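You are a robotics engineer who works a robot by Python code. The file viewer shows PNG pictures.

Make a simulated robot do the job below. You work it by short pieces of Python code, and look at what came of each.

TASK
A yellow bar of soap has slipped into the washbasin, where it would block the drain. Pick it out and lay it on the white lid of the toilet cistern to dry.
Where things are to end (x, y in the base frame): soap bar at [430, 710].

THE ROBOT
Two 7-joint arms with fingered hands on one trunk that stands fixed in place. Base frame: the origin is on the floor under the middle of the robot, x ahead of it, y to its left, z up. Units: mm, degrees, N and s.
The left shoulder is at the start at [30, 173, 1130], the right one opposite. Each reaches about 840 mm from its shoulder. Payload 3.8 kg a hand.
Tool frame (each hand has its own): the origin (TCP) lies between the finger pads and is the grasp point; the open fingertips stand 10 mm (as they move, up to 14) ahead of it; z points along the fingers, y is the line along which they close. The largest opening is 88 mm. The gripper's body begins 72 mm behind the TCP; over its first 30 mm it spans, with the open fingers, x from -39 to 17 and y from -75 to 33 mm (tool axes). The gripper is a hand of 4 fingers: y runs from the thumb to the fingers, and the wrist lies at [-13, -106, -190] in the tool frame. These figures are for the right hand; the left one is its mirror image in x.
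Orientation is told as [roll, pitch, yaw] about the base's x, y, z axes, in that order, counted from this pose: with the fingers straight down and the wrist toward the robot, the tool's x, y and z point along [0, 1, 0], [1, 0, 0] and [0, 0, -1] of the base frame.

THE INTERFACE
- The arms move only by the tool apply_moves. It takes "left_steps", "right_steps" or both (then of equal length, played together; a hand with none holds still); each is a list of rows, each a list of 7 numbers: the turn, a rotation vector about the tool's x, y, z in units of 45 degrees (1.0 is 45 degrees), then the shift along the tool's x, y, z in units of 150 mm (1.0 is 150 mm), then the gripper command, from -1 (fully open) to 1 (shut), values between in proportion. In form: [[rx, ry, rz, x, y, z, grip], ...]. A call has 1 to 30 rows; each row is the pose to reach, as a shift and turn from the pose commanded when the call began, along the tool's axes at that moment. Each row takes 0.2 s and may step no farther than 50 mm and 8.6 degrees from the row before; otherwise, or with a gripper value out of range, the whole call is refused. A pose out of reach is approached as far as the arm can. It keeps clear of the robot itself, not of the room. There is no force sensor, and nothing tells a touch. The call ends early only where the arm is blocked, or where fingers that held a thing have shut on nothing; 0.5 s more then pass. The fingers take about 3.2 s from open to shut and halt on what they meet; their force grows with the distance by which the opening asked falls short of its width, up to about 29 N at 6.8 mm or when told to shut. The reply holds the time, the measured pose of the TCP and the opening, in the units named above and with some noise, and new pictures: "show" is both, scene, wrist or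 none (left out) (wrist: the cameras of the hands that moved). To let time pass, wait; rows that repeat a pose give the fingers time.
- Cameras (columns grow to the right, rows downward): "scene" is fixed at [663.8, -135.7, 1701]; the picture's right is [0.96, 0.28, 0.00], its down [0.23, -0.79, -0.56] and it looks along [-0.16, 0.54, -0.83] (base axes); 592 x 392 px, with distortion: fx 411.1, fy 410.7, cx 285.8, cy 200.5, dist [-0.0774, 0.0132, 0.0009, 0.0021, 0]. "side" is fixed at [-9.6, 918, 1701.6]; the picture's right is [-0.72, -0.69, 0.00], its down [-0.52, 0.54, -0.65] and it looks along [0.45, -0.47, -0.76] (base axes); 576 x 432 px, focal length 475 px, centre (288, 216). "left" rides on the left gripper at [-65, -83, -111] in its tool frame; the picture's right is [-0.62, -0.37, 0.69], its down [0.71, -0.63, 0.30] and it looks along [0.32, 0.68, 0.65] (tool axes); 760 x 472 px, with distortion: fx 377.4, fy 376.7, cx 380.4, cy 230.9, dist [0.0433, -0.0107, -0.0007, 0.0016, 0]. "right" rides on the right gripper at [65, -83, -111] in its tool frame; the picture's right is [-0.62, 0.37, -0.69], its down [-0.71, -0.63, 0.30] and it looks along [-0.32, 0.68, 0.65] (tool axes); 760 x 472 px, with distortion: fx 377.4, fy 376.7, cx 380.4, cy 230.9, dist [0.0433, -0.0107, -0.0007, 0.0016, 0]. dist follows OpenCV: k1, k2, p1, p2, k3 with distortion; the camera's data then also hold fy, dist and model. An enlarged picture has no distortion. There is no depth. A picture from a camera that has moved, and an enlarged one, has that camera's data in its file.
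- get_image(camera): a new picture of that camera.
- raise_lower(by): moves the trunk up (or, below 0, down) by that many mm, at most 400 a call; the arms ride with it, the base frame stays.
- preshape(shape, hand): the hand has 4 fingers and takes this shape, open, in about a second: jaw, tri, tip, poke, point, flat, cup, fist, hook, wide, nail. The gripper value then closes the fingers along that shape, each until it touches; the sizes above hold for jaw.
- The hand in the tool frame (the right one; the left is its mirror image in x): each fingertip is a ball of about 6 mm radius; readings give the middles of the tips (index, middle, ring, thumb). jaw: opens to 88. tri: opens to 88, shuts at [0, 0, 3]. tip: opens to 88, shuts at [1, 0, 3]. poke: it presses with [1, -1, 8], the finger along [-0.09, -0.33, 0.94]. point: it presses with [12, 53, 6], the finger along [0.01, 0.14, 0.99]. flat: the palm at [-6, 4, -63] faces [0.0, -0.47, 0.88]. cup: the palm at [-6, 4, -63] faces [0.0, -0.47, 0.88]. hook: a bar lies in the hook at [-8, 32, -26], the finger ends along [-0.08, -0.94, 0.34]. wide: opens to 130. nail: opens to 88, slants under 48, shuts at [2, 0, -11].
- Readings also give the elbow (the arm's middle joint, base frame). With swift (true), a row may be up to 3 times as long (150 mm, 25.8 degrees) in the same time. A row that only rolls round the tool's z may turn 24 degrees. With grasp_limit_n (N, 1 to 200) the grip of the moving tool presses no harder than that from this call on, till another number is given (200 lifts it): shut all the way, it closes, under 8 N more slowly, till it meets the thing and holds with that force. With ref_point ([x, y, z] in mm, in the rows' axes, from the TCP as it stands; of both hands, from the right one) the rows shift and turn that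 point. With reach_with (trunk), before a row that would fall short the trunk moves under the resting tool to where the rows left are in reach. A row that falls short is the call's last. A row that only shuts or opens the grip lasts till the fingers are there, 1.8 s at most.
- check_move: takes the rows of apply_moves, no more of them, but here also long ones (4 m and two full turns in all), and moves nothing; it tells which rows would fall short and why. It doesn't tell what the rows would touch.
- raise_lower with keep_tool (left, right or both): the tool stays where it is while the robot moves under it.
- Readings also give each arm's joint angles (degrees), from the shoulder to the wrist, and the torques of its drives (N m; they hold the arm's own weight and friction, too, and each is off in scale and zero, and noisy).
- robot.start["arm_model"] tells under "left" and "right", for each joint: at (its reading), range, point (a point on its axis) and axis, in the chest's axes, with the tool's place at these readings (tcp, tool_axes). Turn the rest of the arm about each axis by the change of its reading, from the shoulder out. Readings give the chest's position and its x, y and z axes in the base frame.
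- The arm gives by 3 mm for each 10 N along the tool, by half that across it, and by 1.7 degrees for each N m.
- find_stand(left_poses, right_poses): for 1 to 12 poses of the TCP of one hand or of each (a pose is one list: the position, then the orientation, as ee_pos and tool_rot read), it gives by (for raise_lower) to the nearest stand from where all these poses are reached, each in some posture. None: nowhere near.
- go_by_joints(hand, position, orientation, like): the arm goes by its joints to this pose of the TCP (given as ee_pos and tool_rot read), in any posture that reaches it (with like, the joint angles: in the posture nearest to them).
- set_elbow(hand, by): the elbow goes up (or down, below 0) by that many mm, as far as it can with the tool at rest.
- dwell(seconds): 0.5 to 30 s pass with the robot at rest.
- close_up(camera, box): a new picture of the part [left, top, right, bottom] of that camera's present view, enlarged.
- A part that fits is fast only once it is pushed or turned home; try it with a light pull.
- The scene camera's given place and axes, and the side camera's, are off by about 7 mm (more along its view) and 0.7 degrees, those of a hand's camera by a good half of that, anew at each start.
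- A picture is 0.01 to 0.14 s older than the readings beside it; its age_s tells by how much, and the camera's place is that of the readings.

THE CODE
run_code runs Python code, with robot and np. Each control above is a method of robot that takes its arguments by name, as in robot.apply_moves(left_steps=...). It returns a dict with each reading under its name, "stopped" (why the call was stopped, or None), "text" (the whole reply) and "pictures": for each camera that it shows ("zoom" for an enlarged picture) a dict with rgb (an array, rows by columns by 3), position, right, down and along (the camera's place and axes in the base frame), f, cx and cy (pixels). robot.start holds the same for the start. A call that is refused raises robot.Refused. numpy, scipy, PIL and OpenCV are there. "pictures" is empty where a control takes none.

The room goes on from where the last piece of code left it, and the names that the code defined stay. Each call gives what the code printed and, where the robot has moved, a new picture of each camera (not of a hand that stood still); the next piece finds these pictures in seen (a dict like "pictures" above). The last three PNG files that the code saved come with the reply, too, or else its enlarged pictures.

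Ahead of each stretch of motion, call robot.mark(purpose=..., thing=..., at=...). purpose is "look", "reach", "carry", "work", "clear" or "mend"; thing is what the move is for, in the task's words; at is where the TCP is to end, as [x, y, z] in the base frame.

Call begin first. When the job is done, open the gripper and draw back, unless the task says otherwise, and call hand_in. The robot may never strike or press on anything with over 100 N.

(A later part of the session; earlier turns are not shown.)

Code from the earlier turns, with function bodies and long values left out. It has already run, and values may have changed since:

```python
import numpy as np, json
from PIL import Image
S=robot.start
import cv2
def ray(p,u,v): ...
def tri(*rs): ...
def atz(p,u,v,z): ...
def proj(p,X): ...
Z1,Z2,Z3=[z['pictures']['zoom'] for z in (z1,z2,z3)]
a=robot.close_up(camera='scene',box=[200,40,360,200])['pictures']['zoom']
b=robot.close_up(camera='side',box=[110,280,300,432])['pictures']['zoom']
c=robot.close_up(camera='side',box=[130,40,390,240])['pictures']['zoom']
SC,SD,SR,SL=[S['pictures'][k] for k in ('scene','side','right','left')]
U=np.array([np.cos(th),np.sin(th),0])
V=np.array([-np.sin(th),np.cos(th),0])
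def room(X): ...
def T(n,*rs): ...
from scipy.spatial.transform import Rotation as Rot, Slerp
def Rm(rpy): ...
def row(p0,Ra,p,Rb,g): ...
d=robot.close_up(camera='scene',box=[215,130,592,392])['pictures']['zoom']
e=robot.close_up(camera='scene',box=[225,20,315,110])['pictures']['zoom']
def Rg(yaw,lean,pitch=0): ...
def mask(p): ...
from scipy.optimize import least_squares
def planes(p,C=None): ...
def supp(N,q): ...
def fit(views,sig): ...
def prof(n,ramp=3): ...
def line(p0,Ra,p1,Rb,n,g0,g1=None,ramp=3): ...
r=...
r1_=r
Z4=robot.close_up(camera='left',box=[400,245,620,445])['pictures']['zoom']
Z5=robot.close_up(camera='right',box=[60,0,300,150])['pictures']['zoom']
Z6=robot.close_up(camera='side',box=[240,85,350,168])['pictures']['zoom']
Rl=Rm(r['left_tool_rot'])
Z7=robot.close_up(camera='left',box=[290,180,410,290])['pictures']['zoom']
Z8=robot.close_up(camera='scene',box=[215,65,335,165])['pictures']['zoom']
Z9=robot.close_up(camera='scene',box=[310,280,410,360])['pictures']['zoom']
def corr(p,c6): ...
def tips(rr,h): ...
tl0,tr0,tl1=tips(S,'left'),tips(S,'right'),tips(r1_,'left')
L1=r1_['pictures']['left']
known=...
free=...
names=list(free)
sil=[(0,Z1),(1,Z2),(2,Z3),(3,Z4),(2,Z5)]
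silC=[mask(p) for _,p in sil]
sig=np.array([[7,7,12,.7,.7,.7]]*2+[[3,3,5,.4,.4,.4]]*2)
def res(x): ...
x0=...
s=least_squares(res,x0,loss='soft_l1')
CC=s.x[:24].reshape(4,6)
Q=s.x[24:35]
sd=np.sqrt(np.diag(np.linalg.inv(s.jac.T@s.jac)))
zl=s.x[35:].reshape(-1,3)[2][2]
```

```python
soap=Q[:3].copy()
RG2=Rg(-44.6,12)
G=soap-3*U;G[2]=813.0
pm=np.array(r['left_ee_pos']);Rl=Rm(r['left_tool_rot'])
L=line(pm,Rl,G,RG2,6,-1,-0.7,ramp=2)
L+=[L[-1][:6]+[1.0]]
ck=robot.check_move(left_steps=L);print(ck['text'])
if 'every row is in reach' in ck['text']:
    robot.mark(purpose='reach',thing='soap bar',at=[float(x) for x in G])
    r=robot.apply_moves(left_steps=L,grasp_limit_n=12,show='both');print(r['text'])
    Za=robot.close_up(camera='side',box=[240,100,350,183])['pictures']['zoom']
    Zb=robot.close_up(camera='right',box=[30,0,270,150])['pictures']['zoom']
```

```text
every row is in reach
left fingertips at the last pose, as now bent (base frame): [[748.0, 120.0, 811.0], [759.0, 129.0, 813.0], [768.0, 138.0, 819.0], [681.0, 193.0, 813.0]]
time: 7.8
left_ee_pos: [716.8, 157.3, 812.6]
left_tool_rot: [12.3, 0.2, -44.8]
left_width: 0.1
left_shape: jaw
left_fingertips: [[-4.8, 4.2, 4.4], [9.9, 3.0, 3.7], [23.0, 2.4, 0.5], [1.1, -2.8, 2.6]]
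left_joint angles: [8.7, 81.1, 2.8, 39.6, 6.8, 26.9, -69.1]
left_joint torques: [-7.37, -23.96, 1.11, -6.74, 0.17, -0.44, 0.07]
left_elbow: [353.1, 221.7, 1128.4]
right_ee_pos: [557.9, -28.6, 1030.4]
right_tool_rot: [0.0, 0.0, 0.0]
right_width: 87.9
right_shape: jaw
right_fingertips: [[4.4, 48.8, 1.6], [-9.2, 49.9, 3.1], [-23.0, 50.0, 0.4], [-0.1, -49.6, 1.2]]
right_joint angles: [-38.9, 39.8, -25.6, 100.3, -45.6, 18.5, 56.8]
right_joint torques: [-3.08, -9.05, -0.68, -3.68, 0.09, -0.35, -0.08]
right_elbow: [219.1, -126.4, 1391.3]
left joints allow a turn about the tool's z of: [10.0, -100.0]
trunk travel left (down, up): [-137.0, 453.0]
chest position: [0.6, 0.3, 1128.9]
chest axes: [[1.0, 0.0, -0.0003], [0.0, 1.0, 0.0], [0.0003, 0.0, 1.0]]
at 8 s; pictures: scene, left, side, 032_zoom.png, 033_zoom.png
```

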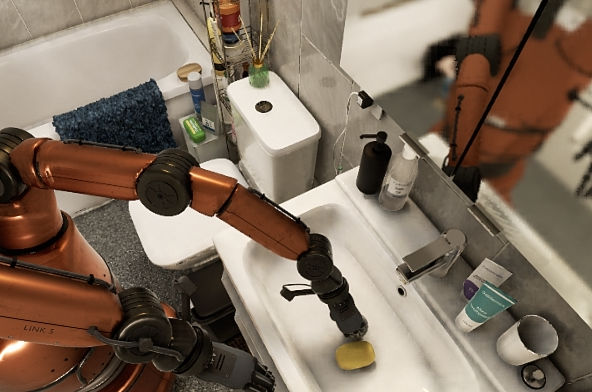

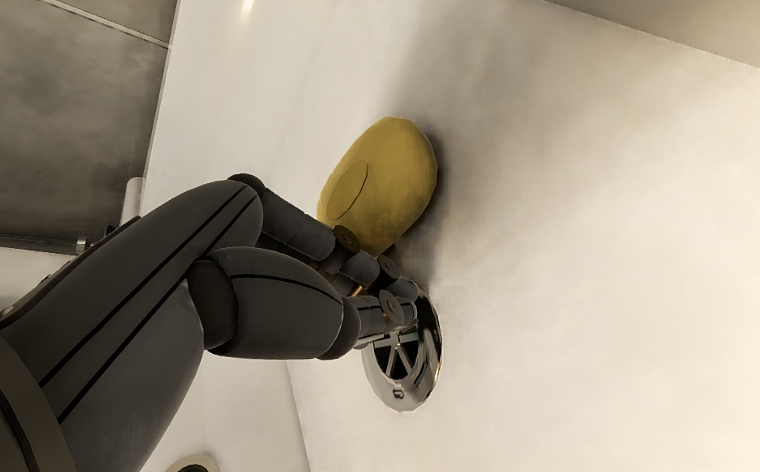

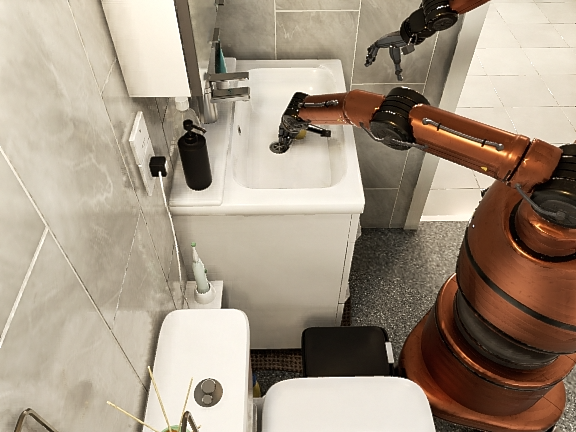

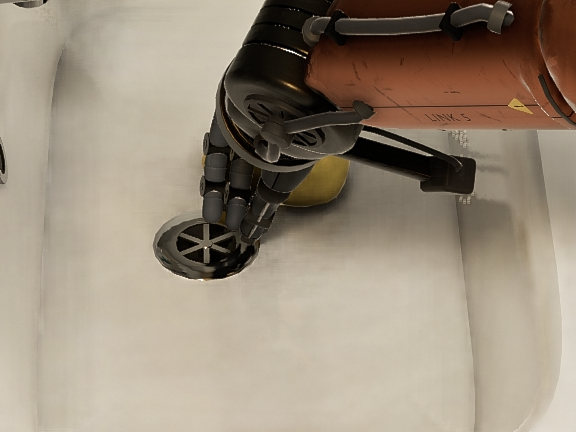

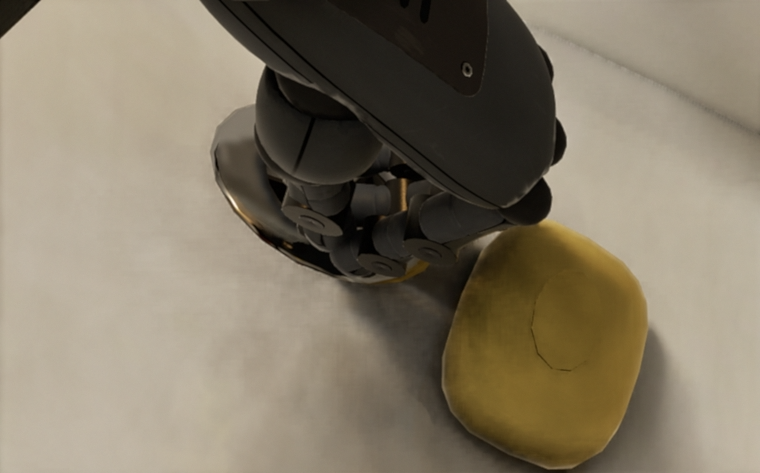

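```python
r2_=r
Zc=robot.close_up(camera='left',box=[310,240,480,420])['pictures']['zoom']
Zd=robot.close_up(camera='left',box=[290,100,470,280])['pictures']['zoom']
Ze=robot.close_up(camera='scene',box=[310,305,410,385])['pictures']['zoom']
for X in tips(r,'left'): print(X.round(1),proj(corr(Zc,CC[3]),X).round(0),proj(corr(Za,CC[1]),X).round(0),proj(corr(Zb,CC[2]),X).round(0))
```

```text
[717.1 151.7 807.3] [406. 124.] [259. 224.] [363. 261.]
[726.3 162.6 811.1] [349. 189.] [234. 220.] [361. 211.]
[734.4 171.6 817. ] [288. 239.] [212. 212.] [363. 162.]
[716.  160.4 810.3] [393. 180.] [250. 228.] [338. 231.]
at 10 s; pictures: 035_zoom.png, 036_zoom.png, 037_zoom.png
```

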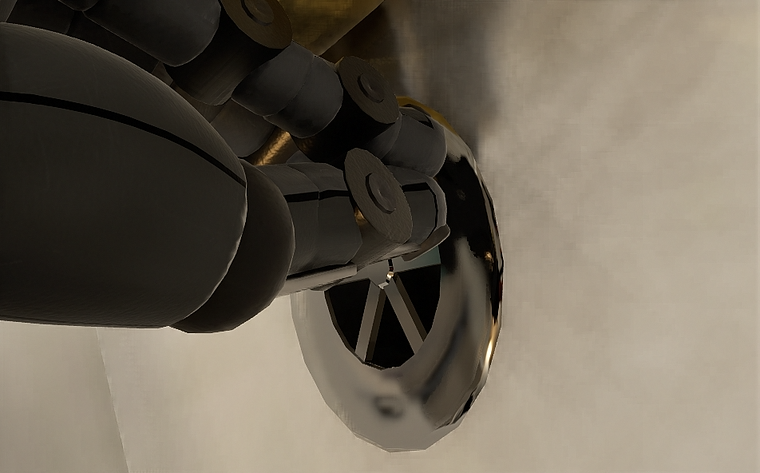

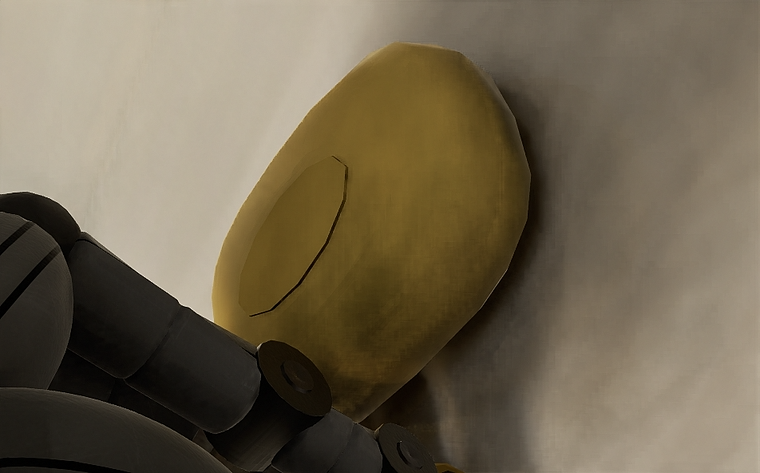

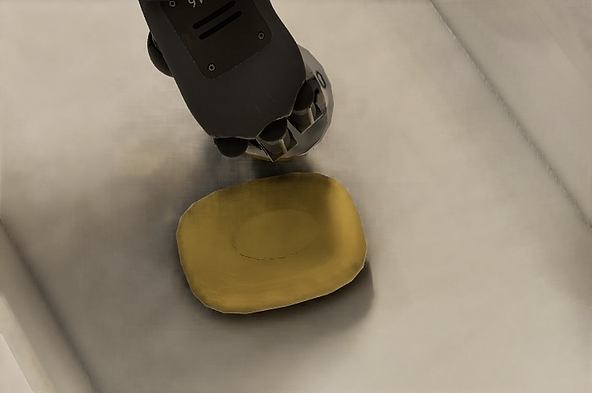

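```python
def cr(i,p,u,v): return ray(corr(p,CC[i]),u,v)
T('drain hub',cr(1,Za,207,243),cr(3,Zc,381,271))
T('oval',cr(0,Ze,276,234),cr(3,Zd,293,236),cr(2,Zb,567,324))
T('oval end',cr(0,Ze,234,245),cr(3,Zd,334,157),cr(2,Zb,566,370))
T('oval end2',cr(0,Ze,318,223),cr(3,Zd,251,316),cr(2,Zb,567,277))
# drain outer circle fit
pts=[(1,Za,[(153,243),(160,262),(180,275),(207,280),(235,275),(255,260),(165,222),(190,212)]),
(3,Zc,[(504,290),(497,350),(470,415),(440,440),(392,451),(345,428),(305,365),(293,310),(494,210),(470,150),(435,112)]),
(2,Zb,[(211,152),(220,190),(245,228),(290,260),(340,279),(222,124),(250,106)]),
(0,Z1,[(305,107),(340,113),(372,140),(383,175),(374,208),(350,230)])]
def rc(x):
    out=[]
    for i,p,l in pts:
        for u,v in l:
            o,dd=cr(i,p,u,v);X=o+dd*(x[2]-o[2])/dd[2];out.append(np.hypot(*(X[:2]-x[:2]))-x[3])
    return out
s2=least_squares(rc,[735,180,795,30]);print(s2.x.round(1),np.round(s2.fun,1))
def mask2(p,smin=120,vmin=30):
    hsv=cv2.cvtColor(p['rgb'].astype(np.uint8),cv2.COLOR_RGB2HSV)
    m=((hsv[...,0]>18)&(hsv[...,0]<35)&(hsv[...,1]>smin)&(hsv[...,2]>vmin)).astype(np.uint8)
    m=cv2.morphologyEx(m,cv2.MORPH_OPEN,np.ones((9,9),np.uint8))
    cs,_=cv2.findContours(m,cv2.RETR_EXTERNAL,cv2.CHAIN_APPROX_NONE)
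    return max(cs,key=cv2.contourArea)[:,0,:].astype(float)
def fit2(views,q0,show=True):
    Cs=[mask2(p) for i,p in views];PL=[planes(corr(p,CC[i]),C) for (i,p),C in zip(views,Cs)]
    def rs(x):
        q=np.r_[x,Q[6:]]
        return np.concatenate([N@(q[:3]-o)+supp(N,q) for o,N in PL])
    s=least_squares(rs,q0,loss='soft_l1',f_scale=0.7)
    if show:
        ims=[]
        for (i,p),C in zip(views,Cs):
            im=p['rgb'].astype(np.uint8).copy();cv2.polylines(im,[C.astype(np.int32)],True,(255,0,0),1);ims.append(cv2.resize(im,(500,320)))
        Image.fromarray(np.hstack(ims)).save('m.png')
    return s.x.round(1),np.sqrt(np.mean(s.fun**2))
print(fit2([(0,Ze),(3,Zd),(2,Zb)],[745,110,809,0,0,30]))
```

```text
drain hub [732.7 176.9 798.8] [0.4, 0.4] room [ 643. -393.  799.]
oval [746.1 107.3 821.9] [1.2, 0.5, 1.2] room [ 603. -452.  822.]
oval end [729.7  96.6 825.1] [1.4, 0.2, 1.5] room [ 584. -448.  825.]
oval end2 [763.3 119.2 818.8] [0.7, 1.6, 1.9] room [ 624. -455.  819.]
[734.4 175.8 796.8  29.9] [-0.3 -0.4 -0.5 -0.2  0.2  0.  -0.1 -1.1  0.1  0.4  0.9  0.5  0.6  1.   1.1  0.1 -0.2 -0.3 -0.6 -0.5 -0.3  0.7  0.2 -0.  -0.8 -0.9 -0.5 -0.5  0.1  0.3  0.3
  0.6]
(array([746. , 107.5, 809. ,  -2. ,   1.1,  27.6]), np.float64(2.4633188650013986))
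at 10 s; pictures: m.png
```

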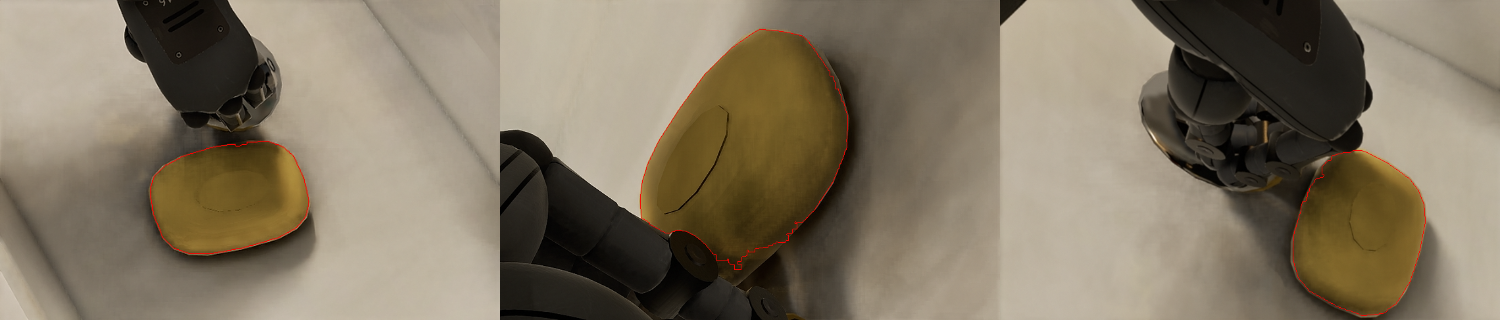

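```python
print(r2_['stopped'])
Zb2=robot.close_up(camera='right',box=[110,30,290,180])['pictures']['zoom']
q2,_=fit2([(0,Ze),(2,Zb2)],[745,110,809,0,0,30],show=False);print(q2,_)
pm=np.array(r['left_ee_pos']);Rl=Rm(r['left_tool_rot'])
for lean in (18,21,24,27,30):
    Rn=Rg(q2[5]-90,lean)
    ps=[(pm+[0,0,40],Rl),(q2[:3]-Rn[:,2]*60,Rn),(q2[:3]+[0,0,3],Rn)]
    ck=robot.check_move(left_steps=[row(pm,Rl,p,o,1) for p,o in ps]);print(lean,ck['text'].split('\n')[0],'cam',room(q2[:3]+Rn@[-65,-83,-111]),'wrist',(q2[:3]+Rn@[13,-106,-190]).round(0))
```

```text
None
[746.2 107.9 808.2  -1.6   0.9  28.6] 0.456690675935115
18 left hand would fall short: row 3 (row 3: the arm is stretched; short by 26.0 mm and 0.0 degrees; the last pose is in reach with the trunk moved by -100.0 mm; with reach_with the robot looks for a place from which the rows are in reach) cam [ 535. -345.  894.] wrist [655. 179. 993.]
21 left hand would fall short: row 3 (row 3: the arm is stretched; short by 9.0 mm and 0.0 degrees; the last pose is in reach with the trunk moved by -50.0 mm; with reach_with the robot looks for a place from which the rows are in reach) cam [ 531. -343.  889.] wrist [646. 174. 990.]
24 every row is in reach cam [ 527. -342.  883.] wrist [638. 170. 987.]
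27 every row is in reach cam [ 523. -341.  878.] wrist [630. 165. 983.]
30 every row is in reach cam [ 520. -340.  872.] wrist [622. 161. 979.]
at 11 s; pictures: scene, side, 038_zoom.png
```

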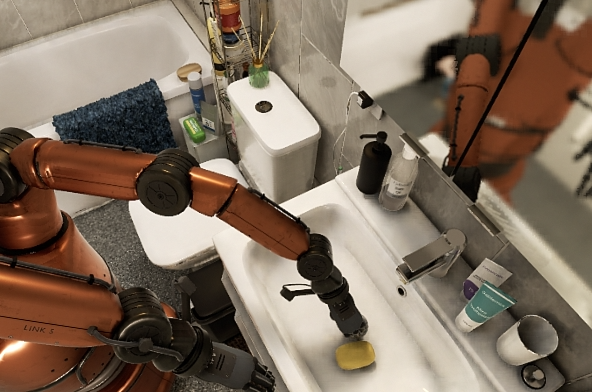

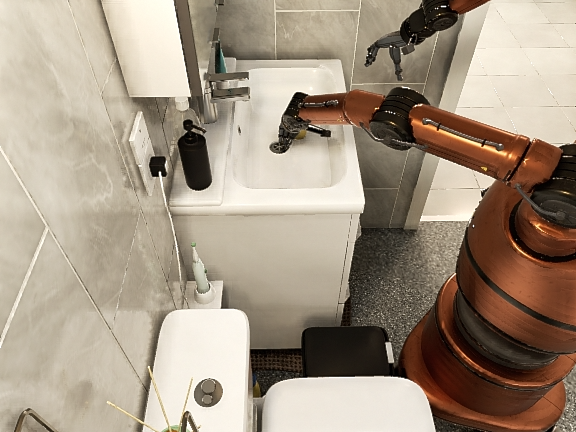

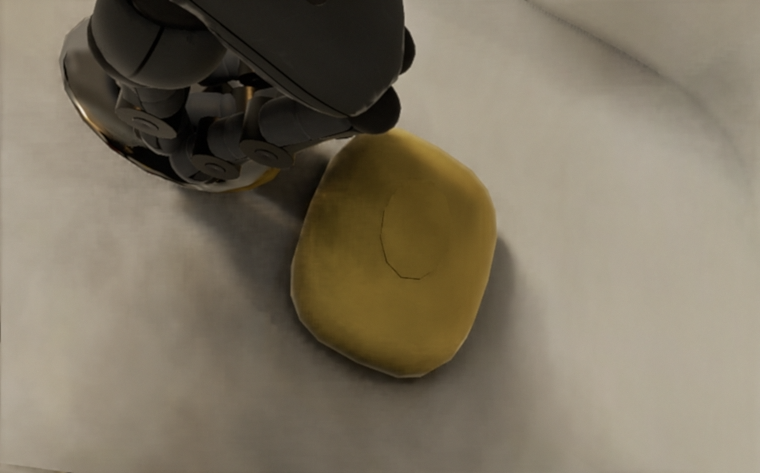

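```python
from math import comb
def bez(P,Ra,Rb,n,g0,g1=None,ramp=3,rot=(0,1)):
    g1=g0 if g1 is None else g1
    P=np.array(P,float);k=len(P)-1;t=np.linspace(0,1,600)
    C=sum(comb(k,i)*((1-t)**(k-i)*t**i)[:,None]*P[i] for i in range(k+1))
    sl_=np.r_[0,np.cumsum(np.linalg.norm(np.diff(C,axis=0),axis=1))];sl_/=sl_[-1]
    sl=Slerp([0,1],Rot.from_matrix([Ra,Rb]));rows=[];ps=[]
    for s in prof(n,ramp):
        p=np.array([np.interp(s,sl_,C[:,j]) for j in range(3)])
        R=sl(np.clip((s-rot[0])/(rot[1]-rot[0]),0,1)).as_matrix()
        rows.append(row(P[0],Ra,p,R,g0+min(s,1)*(g1-g0)));ps.append((p,R))
    return rows,ps
RG3=Rg(q2[5]-90,25)
pre=q2[:3]-RG3[:,2]*52
L,ps=bez([pm,pm+[-5,0,50],pre],Rl,RG3,5,1,ramp=1)
print([p.round(0) for p,_ in ps])
ck=robot.check_move(left_steps=L);print(ck['text'])
if 'every row is in reach' in ck['text']:
    robot.mark(purpose='mend',thing='soap bar',at=[float(x) for x in q2[:3]])
    r=robot.apply_moves(left_steps=L)
    r=robot.preshape(shape='tri',hand='left');print(r['text'])
    Zf=robot.close_up(camera='left',box=[340,210,600,460])['pictures']['zoom']
    Zg=robot.close_up(camera='right',box=[80,0,320,160])['pictures']['zoom']
    print(fit2([(3,Zf),(2,Zg)],q2,show=False))
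```

```text
[array([716., 156., 824.]), array([716., 148., 843.]), array([719., 129., 854.]), array([724., 108., 856.]), array([727.,  97., 855.])]
every row is in reach
left fingertips at the last pose, as now bent (base frame): [[725.0, 94.0, 852.0], [736.0, 100.0, 858.0], [747.0, 105.0, 867.0], [726.0, 103.0, 856.0]]
time: 13.4
left_ee_pos: [728.8, 95.4, 856.8]
left_tool_rot: [24.8, -0.3, -61.2]
left_width: 82.2
left_shape: tri
left_fingertips: [[-8.1, 47.3, 3.6], [6.7, 43.1, 4.8], [21.1, -7.1, -45.0], [0.7, -48.6, 2.3]]
left_joint angles: [5.3, 76.3, 9.1, 48.4, 0.9, 20.1, -82.9]
left_joint torques: [-7.99, -23.85, 1.46, -6.73, 0.15, -0.37, 0.13]
left_elbow: [350.6, 209.7, 1160.3]
right_ee_pos: [557.8, -28.6, 1030.4]
right_tool_rot: [0.0, 0.0, 0.0]
right_width: 87.9
right_shape: jaw
right_fingertips: [[4.4, 48.8, 1.6], [-9.2, 49.9, 3.1], [-23.0, 50.0, 0.4], [-0.1, -49.6, 1.2]]
right_joint angles: [-38.9, 39.8, -25.7, 100.3, -45.6, 18.5, 56.9]
right_joint torques: [-3.34, -9.08, -1.01, -3.77, 0.11, -0.34, -0.11]
right_elbow: [219.1, -126.4, 1391.3]
trunk travel left (down, up): [-137.0, 453.0]
chest position: [0.6, 0.3, 1128.9]
chest axes: [[1.0, 0.0, -0.0004], [0.0, 1.0, 0.0], [0.0004, 0.0, 1.0]]
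(array([746.4, 107.2, 806.5,  -8.1,   3.3,  28.4]), np.float64(1.6459103487736837))
at 13 s; pictures: scene, left, side, 048_zoom.png, 049_zoom.png
```

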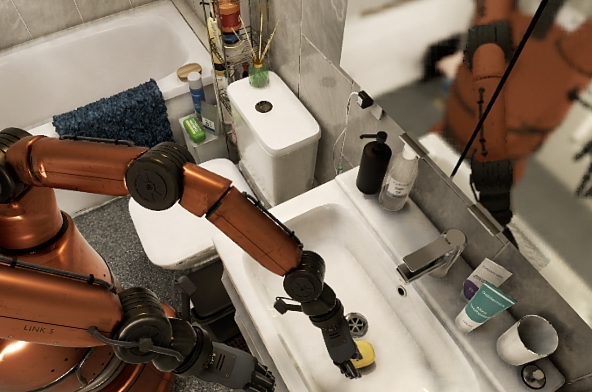

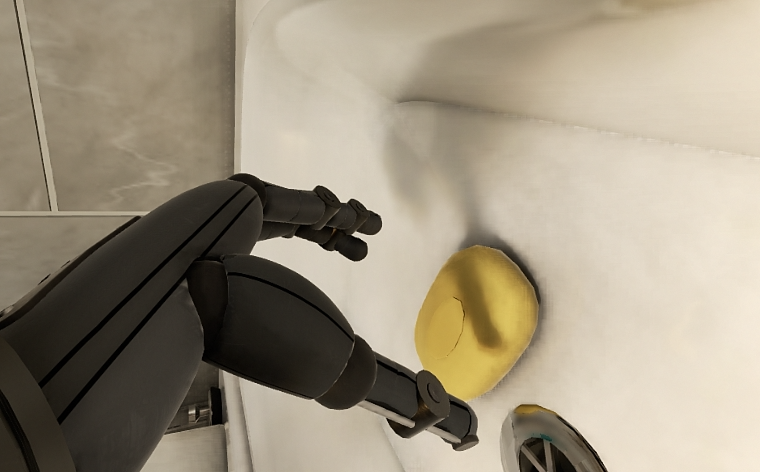

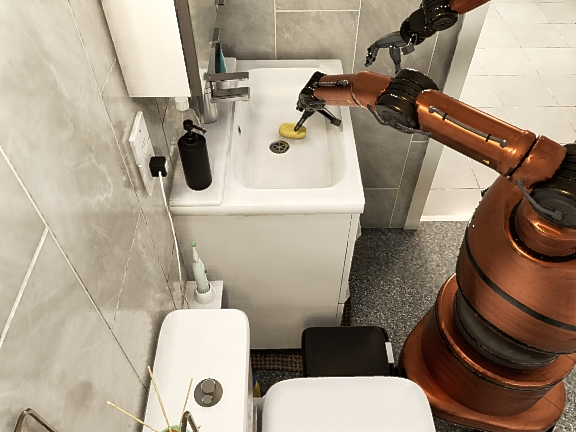

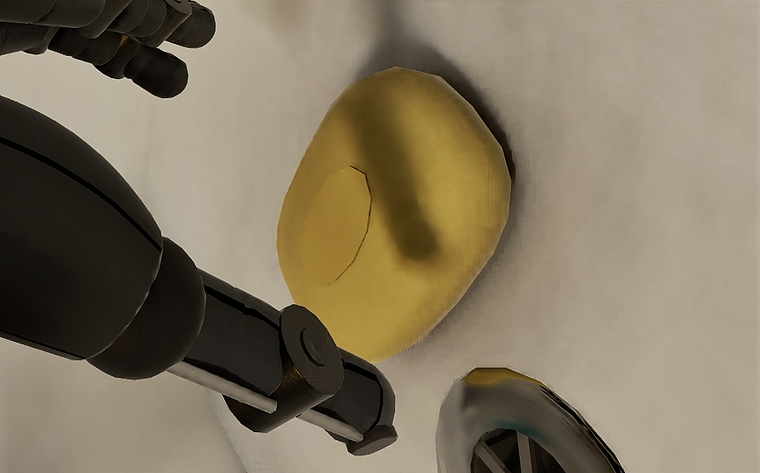

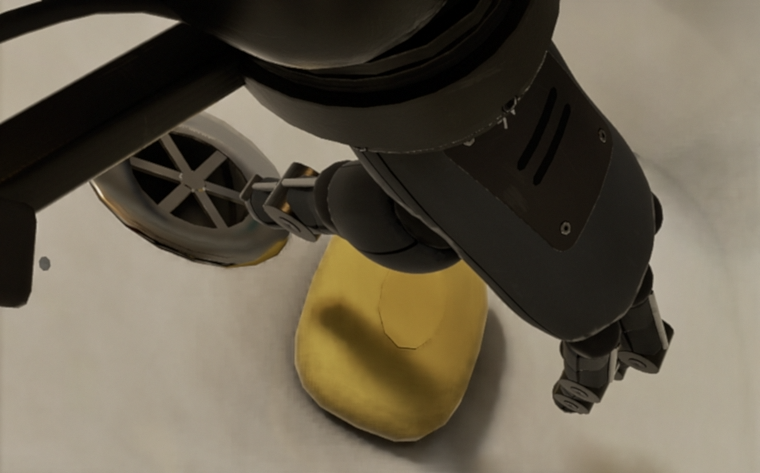

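```python
ax=np.array([np.cos(np.radians(q2[5])),np.sin(np.radians(q2[5])),0])
G=q2[:3]-2.5*ax;G[2]=812.5
pm=np.array(r['left_ee_pos']);Rl=Rm(r['left_tool_rot'])
L=line(pm,Rl,G,RG3,5,-1,-0.6,ramp=2)
ck=robot.check_move(left_steps=L);print(ck['text'],G)
if 'every row is in reach' in ck['text']:
    robot.mark(purpose='mend',thing='soap bar',at=[float(x) for x in G])
    r=robot.apply_moves(left_steps=L,grasp_limit_n=5);print(r['text'])
    for X in tips(r,'left'): print(X.round(1),((X-q2[:3])@Rot.from_euler('z',q2[5],degrees=True).as_matrix()).round(1))
    Zf=robot.close_up(camera='left',box=[280,190,540,440])['pictures']['zoom']
    Zg=robot.close_up(camera='right',box=[90,20,330,180])['pictures']['zoom']
    Zh=robot.close_up(camera='side',box=[245,90,345,165])['pictures']['zoom']
```

```text
every row is in reach
left fingertips at the last pose, as now bent (base frame): [[759.0, 65.0, 806.0], [771.0, 74.0, 811.0], [739.0, 115.0, 862.0], [721.0, 152.0, 811.0]] [744.00504256 106.70327036 812.5       ]
time: 15.1
left_ee_pos: [742.5, 109.1, 810.7]
left_tool_rot: [25.2, 0.3, -61.7]
left_width: 72.7
left_shape: tri
left_fingertips: [[-7.1, 41.3, 4.6], [7.3, 41.6, 3.1], [21.4, -6.3, -47.3], [0.0, -38.5, 3.2]]
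left_joint angles: [7.0, 88.1, 11.4, 30.6, 0.1, 26.5, -87.2]
left_joint torques: [-7.81, -25.24, 1.31, -5.92, 0.21, -0.5, 0.12]
left_elbow: [353.1, 197.1, 1098.3]
right_ee_pos: [557.8, -28.6, 1030.4]
right_tool_rot: [0.0, 0.0, 0.0]
right_width: 87.9
right_shape: jaw
right_fingertips: [[4.4, 48.8, 1.6], [-9.2, 49.9, 3.1], [-23.0, 50.0, 0.4], [-0.1, -49.6, 1.2]]
right_joint angles: [-38.9, 39.8, -25.7, 100.3, -45.6, 18.5, 56.9]
right_joint torques: [-3.04, -9.38, -0.95, -3.77, 0.08, -0.36, -0.07]
right_elbow: [219.1, -126.4, 1391.3]
left joints allow a turn about the tool's z of: [0.0, -100.0]
trunk travel left (down, up): [-137.0, 453.0]
chest position: [0.6, 0.3, 1128.9]
chest axes: [[1.0, 0.0, -0.0003], [0.0, 1.0, 0.0], [0.0003, 0.0, 1.0]]
[758.1  70.7 803.3] [ -7.4 -38.4  -4.9]
[769.2  76.2 810.8] [  5.  -38.8   2.6]
[739.  114.  862.6] [-3.4  8.9 54.4]
[725.4 143.7 808. ] [-1.1 41.3 -0.2]
at 15 s; pictures: scene, left, side, 053_zoom.png, 054_zoom.png, 055_zoom.png
```

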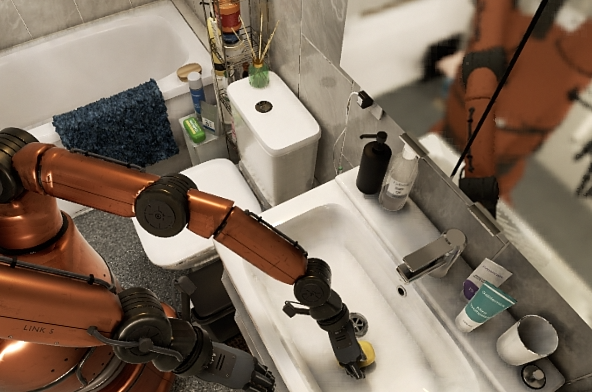

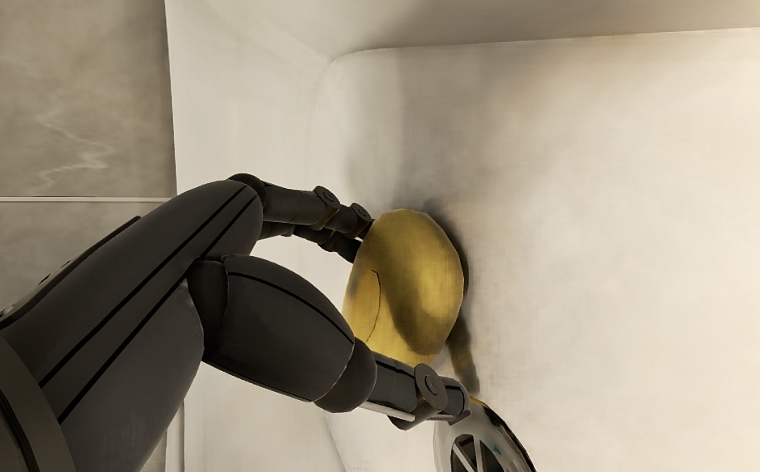

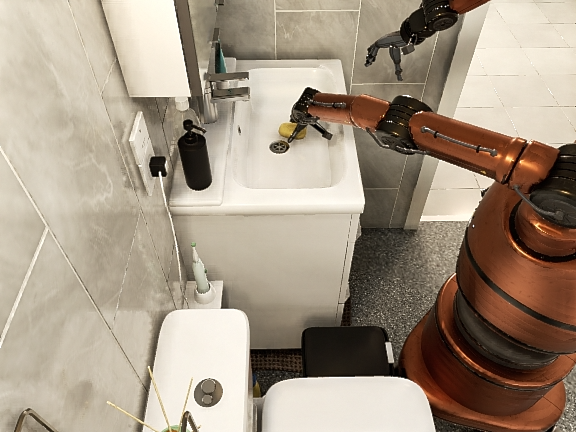

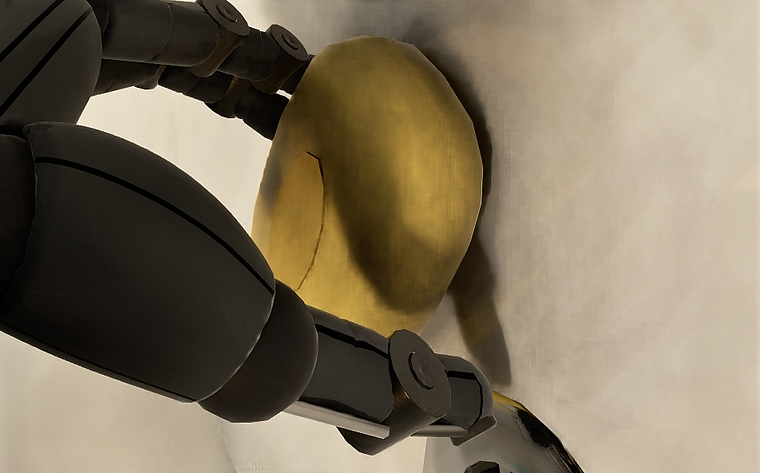

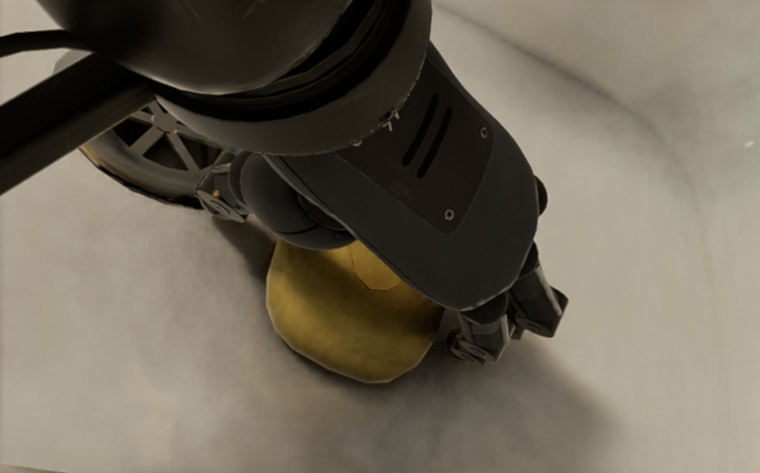

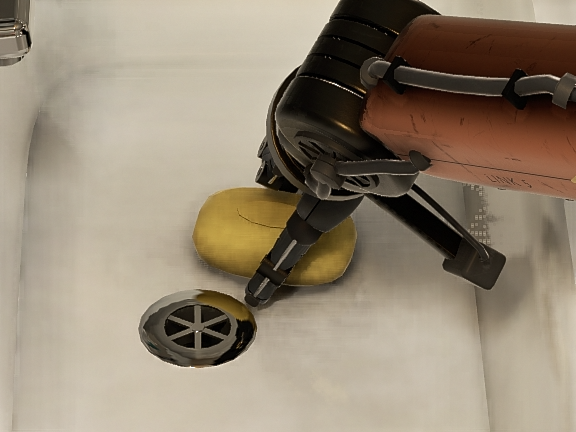

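```python
robot.mark(purpose='mend',thing='soap bar',at=[float(x) for x in G])
r=robot.apply_moves(left_steps=[[0,0,0,0,0,0,0.0]],grasp_limit_n=5);print(r['text'])
for X in tips(r,'left'): print(X.round(1),((X-q2[:3])@Rot.from_euler('z',q2[5],degrees=True).as_matrix()).round(1))
Zf=robot.close_up(camera='left',box=[280,190,540,440])['pictures']['zoom']
Zg=robot.close_up(camera='right',box=[90,20,330,180])['pictures']['zoom']
Zh=robot.close_up(camera='side',box=[245,90,345,165])['pictures']['zoom']
```

```text
time: 16.4
left_ee_pos: [742.5, 108.9, 811.0]
left_tool_rot: [25.2, 0.3, -61.7]
left_width: 48.5
left_shape: tri
left_fingertips: [[-8.0, 30.1, 3.0], [7.1, 31.0, 2.7], [21.7, -5.8, -49.7], [0.3, -31.0, 2.9]]
left_joint angles: [7.0, 88.1, 11.3, 30.6, 0.1, 26.5, -87.2]
left_joint torques: [-7.68, -25.05, 1.25, -6.07, 0.16, -0.43, 0.08]
left_elbow: [353.1, 197.1, 1098.3]
right_ee_pos: [557.8, -28.6, 1030.4]
right_tool_rot: [0.0, 0.0, 0.0]
right_width: 87.9
right_shape: jaw
right_fingertips: [[4.4, 48.8, 1.6], [-9.2, 49.9, 3.1], [-23.0, 50.0, 0.4], [-0.1, -49.6, 1.2]]
right_joint angles: [-38.9, 39.8, -25.7, 100.3, -45.6, 18.5, 56.9]
right_joint torques: [-3.13, -9.32, -0.99, -3.73, 0.1, -0.36, -0.1]
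right_elbow: [219.1, -126.4, 1391.3]
left joints allow a turn about the tool's z of: [0.0, -100.0]
trunk travel left (down, up): [-137.0, 453.0]
chest position: [0.5, 0.3, 1128.9]
chest axes: [[1.0, 0.0, -0.0003], [0.0, 1.0, 0.0], [0.0003, 0.0, 1.0]]
[751.5  79.6 804.7] [ -8.9 -27.4  -3.5]
[763.9  85.2 811.4] [  4.6 -28.4   3.2]
[738.5 113.  865.2] [-4.3  8.2 57. ]
[729.1 136.9 808.7] [-1.1 33.7  0.5]
at 16 s; pictures: scene, left, side, 058_zoom.png, 059_zoom.png, 060_zoom.png
```

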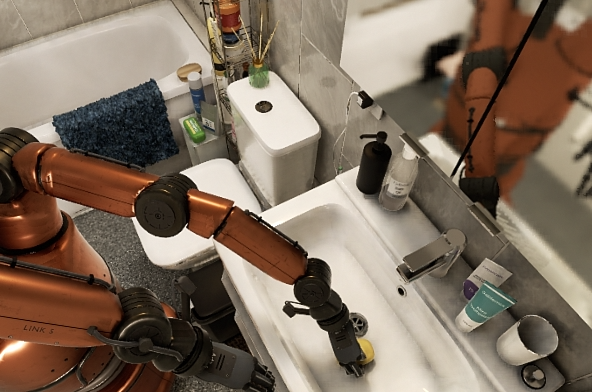

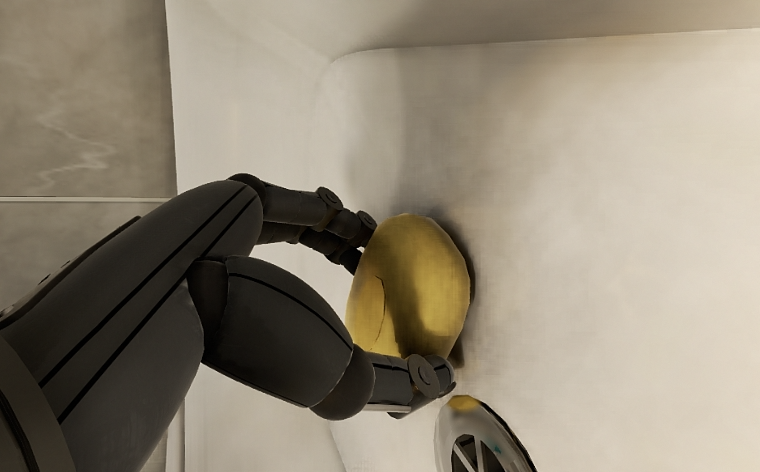

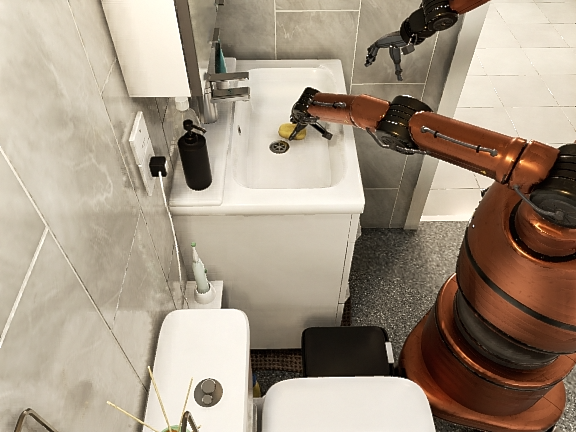

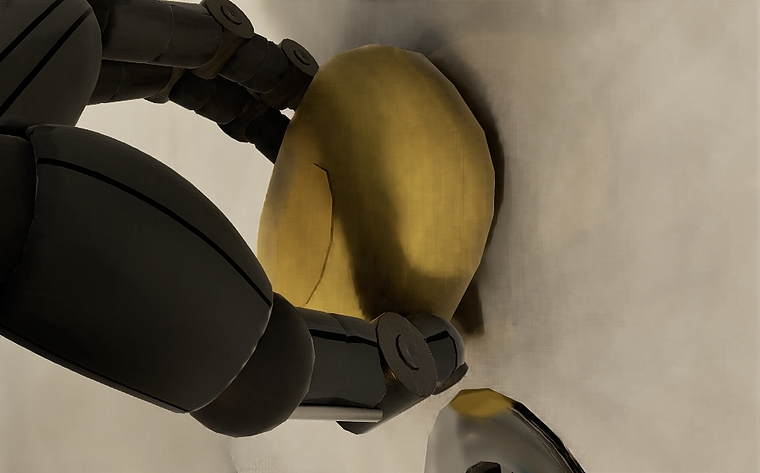

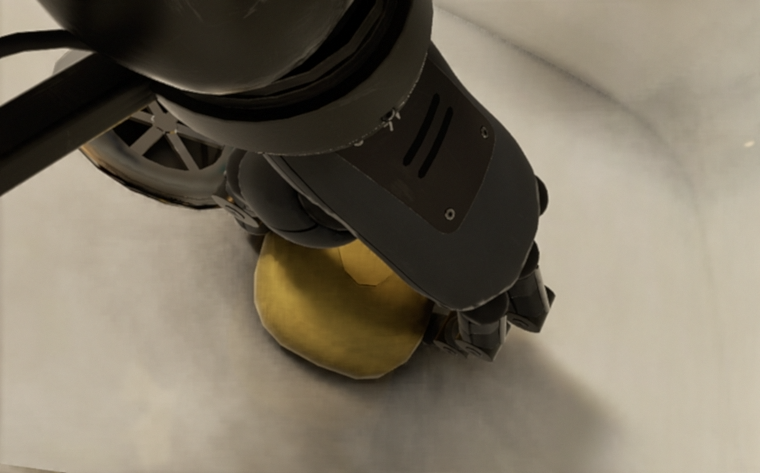

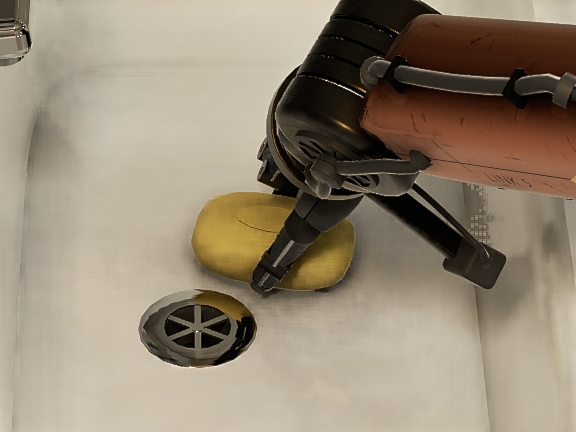

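```python
rG=r;ZfG=Zf
pm=np.array(r['left_ee_pos']);Rl=Rm(r['left_tool_rot'])
def B(u,v,z): return u*U+v*V+np.array([0,0,z])
up=B(590,-410,915)
L,ps=bez([pm,pm+[-5,0,60],up],Rl,Rg(-55,25),10,0.0,ramp=4)
print([p.round(0) for p,_ in ps])
ck=robot.check_move(left_steps=L);print(ck['text'])
if 'every row is in reach' in ck['text']:
    robot.mark(purpose='carry',thing='soap bar',at=[430,710,820])
    r=robot.apply_moves(left_steps=L);print(r['text'])
    Zf=robot.close_up(camera='left',box=[280,190,540,440])['pictures']['zoom']
    Zh=robot.close_up(camera='side',box=[245,70,365,160])['pictures']['zoom']
```

```text
[array([742., 109., 815.]), array([741., 109., 822.]), array([740., 110., 833.]), array([737., 111., 848.]), array([731., 113., 866.]), array([725., 117., 883.]), array([718., 121., 897.]), array([713., 124., 906.]), array([709., 126., 912.]), array([707., 127., 915.])]
every row is in reach
left fingertips at the last pose, as now bent (base frame): [[720.0, 100.0, 911.0], [731.0, 106.0, 917.0], [701.0, 131.0, 971.0], [690.0, 154.0, 914.0]]
time: 18.8
left_ee_pos: [705.2, 126.9, 917.0]
left_tool_rot: [24.9, -0.1, -54.8]
left_width: 48.0
left_shape: tri
left_fingertips: [[-8.0, 30.1, 3.0], [6.8, 30.3, 3.2], [21.0, -3.3, -54.3], [0.3, -31.0, 2.9]]
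left_joint angles: [3.6, 61.9, 4.0, 65.9, 1.2, 13.8, -74.3]
left_joint torques: [-7.93, -23.54, 1.18, -7.01, 0.13, -0.53, 0.13]
left_elbow: [327.7, 229.7, 1238.7]
right_ee_pos: [557.8, -28.6, 1030.4]
right_tool_rot: [0.0, 0.0, 0.0]
right_width: 87.9
right_shape: jaw
right_fingertips: [[4.4, 48.8, 1.6], [-9.2, 49.9, 3.1], [-23.0, 50.0, 0.4], [-0.1, -49.6, 1.2]]
right_joint angles: [-38.9, 39.8, -25.6, 100.3, -45.6, 18.5, 56.8]
right_joint torques: [-3.22, -8.99, -0.94, -3.8, 0.08, -0.37, -0.09]
right_elbow: [219.1, -126.4, 1391.3]
left joints allow a turn about the tool's z of: [30.0, -60.0]
trunk travel left (down, up): [-137.0, 453.0]
chest position: [0.6, 0.3, 1128.9]
chest axes: [[1.0, 0.0, -0.0003], [0.0, 1.0, 0.0], [0.0003, 0.0, 1.0]]
at 19 s; pictures: scene, left, side, 064_zoom.png, 065_zoom.png
```

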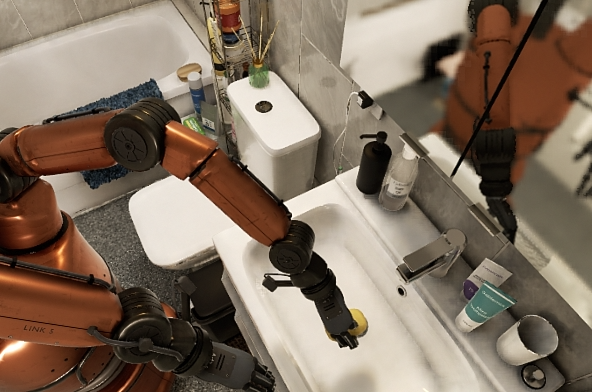

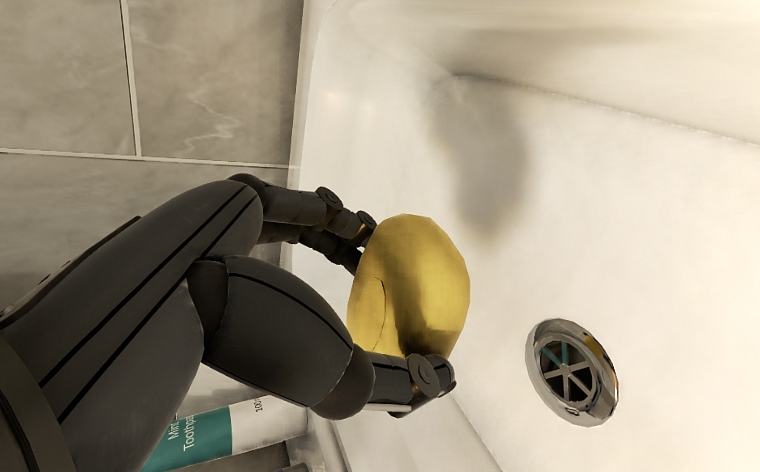

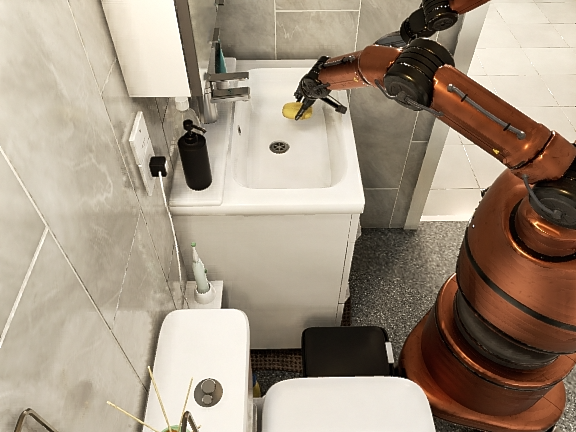

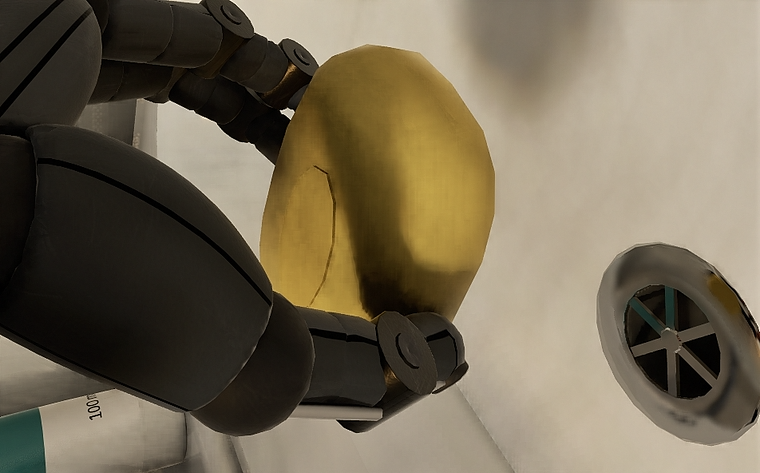

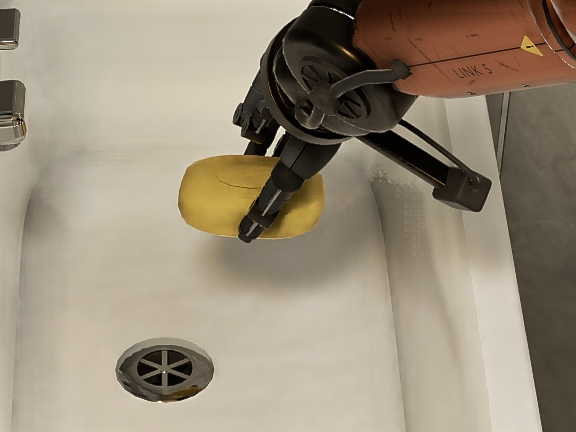

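```python
pm=np.array(r['left_ee_pos']);Rl=Rm(r['left_tool_rot'])
RP=Rg(45,25)
tgt=np.array([430,710,0.])-2.7*V
hov=tgt+[0,0,850]
L,ps=bez([pm,B(590,-200,1000),B(770,185,1010),hov],Rl,RP,26,0.0,ramp=5,rot=(0,0.95))
print([room(p) for p,_ in ps])
ck=robot.check_move(left_steps=L+[row(pm,Rl,tgt+[0,0,812],RP,0)]);print(ck['text'])
if 'every row is in reach' in ck['text']:
    robot.mark(purpose='carry',thing='soap bar',at=[float(tgt[0]),float(tgt[1]),820])
    r=robot.apply_moves(left_steps=L,show='both');print(r['text'])
    Zi=robot.close_up(camera='side',box=[140,270,300,420])['pictures']['zoom']
    Zj=robot.close_up(camera='scene',box=[225,65,335,165])['pictures']['zoom']
```

```text
[array([ 588., -404.,  919.]), array([ 589., -393.,  923.]), array([ 590., -377.,  929.]), array([ 592., -356.,  935.]), array([ 596., -330.,  943.]), array([ 602., -297.,  951.]), array([ 609., -265.,  958.]), array([ 617., -233.,  963.]), array([ 625., -201.,  968.]), array([ 635., -169.,  971.]), array([ 646., -137.,  974.]), array([ 656., -106.,  975.]), array([668., -74., 976.]), array([680., -43., 975.]), array([693., -12., 973.]), array([706.,  19., 970.]), array([719.,  49., 965.]), array([733.,  79., 957.]), array([748., 108., 948.]), array([762., 135., 935.]), array([777., 160., 918.]), array([788., 177., 899.]), array([797., 188., 881.]), array([802., 193., 866.]), array([805., 195., 855.]), array([806., 195., 850.])]
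every row is in reach
left fingertips at the last pose, as now bent (base frame): [[459.0, 726.0, 805.0], [450.0, 735.0, 811.0], [434.0, 703.0, 869.0], [411.0, 688.0, 808.0]]
time: 24.9
left_ee_pos: [433.0, 708.7, 847.4]
left_tool_rot: [25.2, -0.1, 44.8]
left_width: 47.6
left_shape: tri
left_fingertips: [[-8.0, 30.1, 3.0], [7.4, 30.2, 3.2], [21.0, -3.3, -54.3], [-1.2, -31.0, 3.2]]
left_joint angles: [22.9, 68.9, -59.3, 62.4, 44.0, 12.2, -30.8]
left_joint torques: [-5.72, -23.67, -4.17, -5.01, -0.03, -0.85, 0.09]
left_elbow: [300.9, 348.5, 1171.9]
right_ee_pos: [557.8, -28.4, 1030.4]
right_tool_rot: [0.0, 0.0, 0.0]
right_width: 87.9
right_shape: jaw
right_fingertips: [[4.4, 48.8, 1.6], [-9.2, 49.9, 3.1], [-23.0, 50.0, 0.4], [-0.1, -49.6, 1.2]]
right_joint angles: [-39.0, 39.9, -25.7, 100.3, -45.6, 18.4, 56.9]
right_joint torques: [-3.06, -9.34, -1.09, -3.86, 0.11, -0.38, -0.08]
right_elbow: [218.7, -128.8, 1389.7]
left joints allow a turn about the tool's z of: [50.0, -60.0]
trunk travel left (down, up): [-137.0, 453.0]
chest position: [0.6, 0.5, 1129.2]
chest axes: [[1.0, 0.0, -0.0003], [0.0, 1.0, -0.0002], [0.0003, 0.0002, 1.0]]
at 25 s; pictures: scene, left, side, 069_zoom.png, 070_zoom.png
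```

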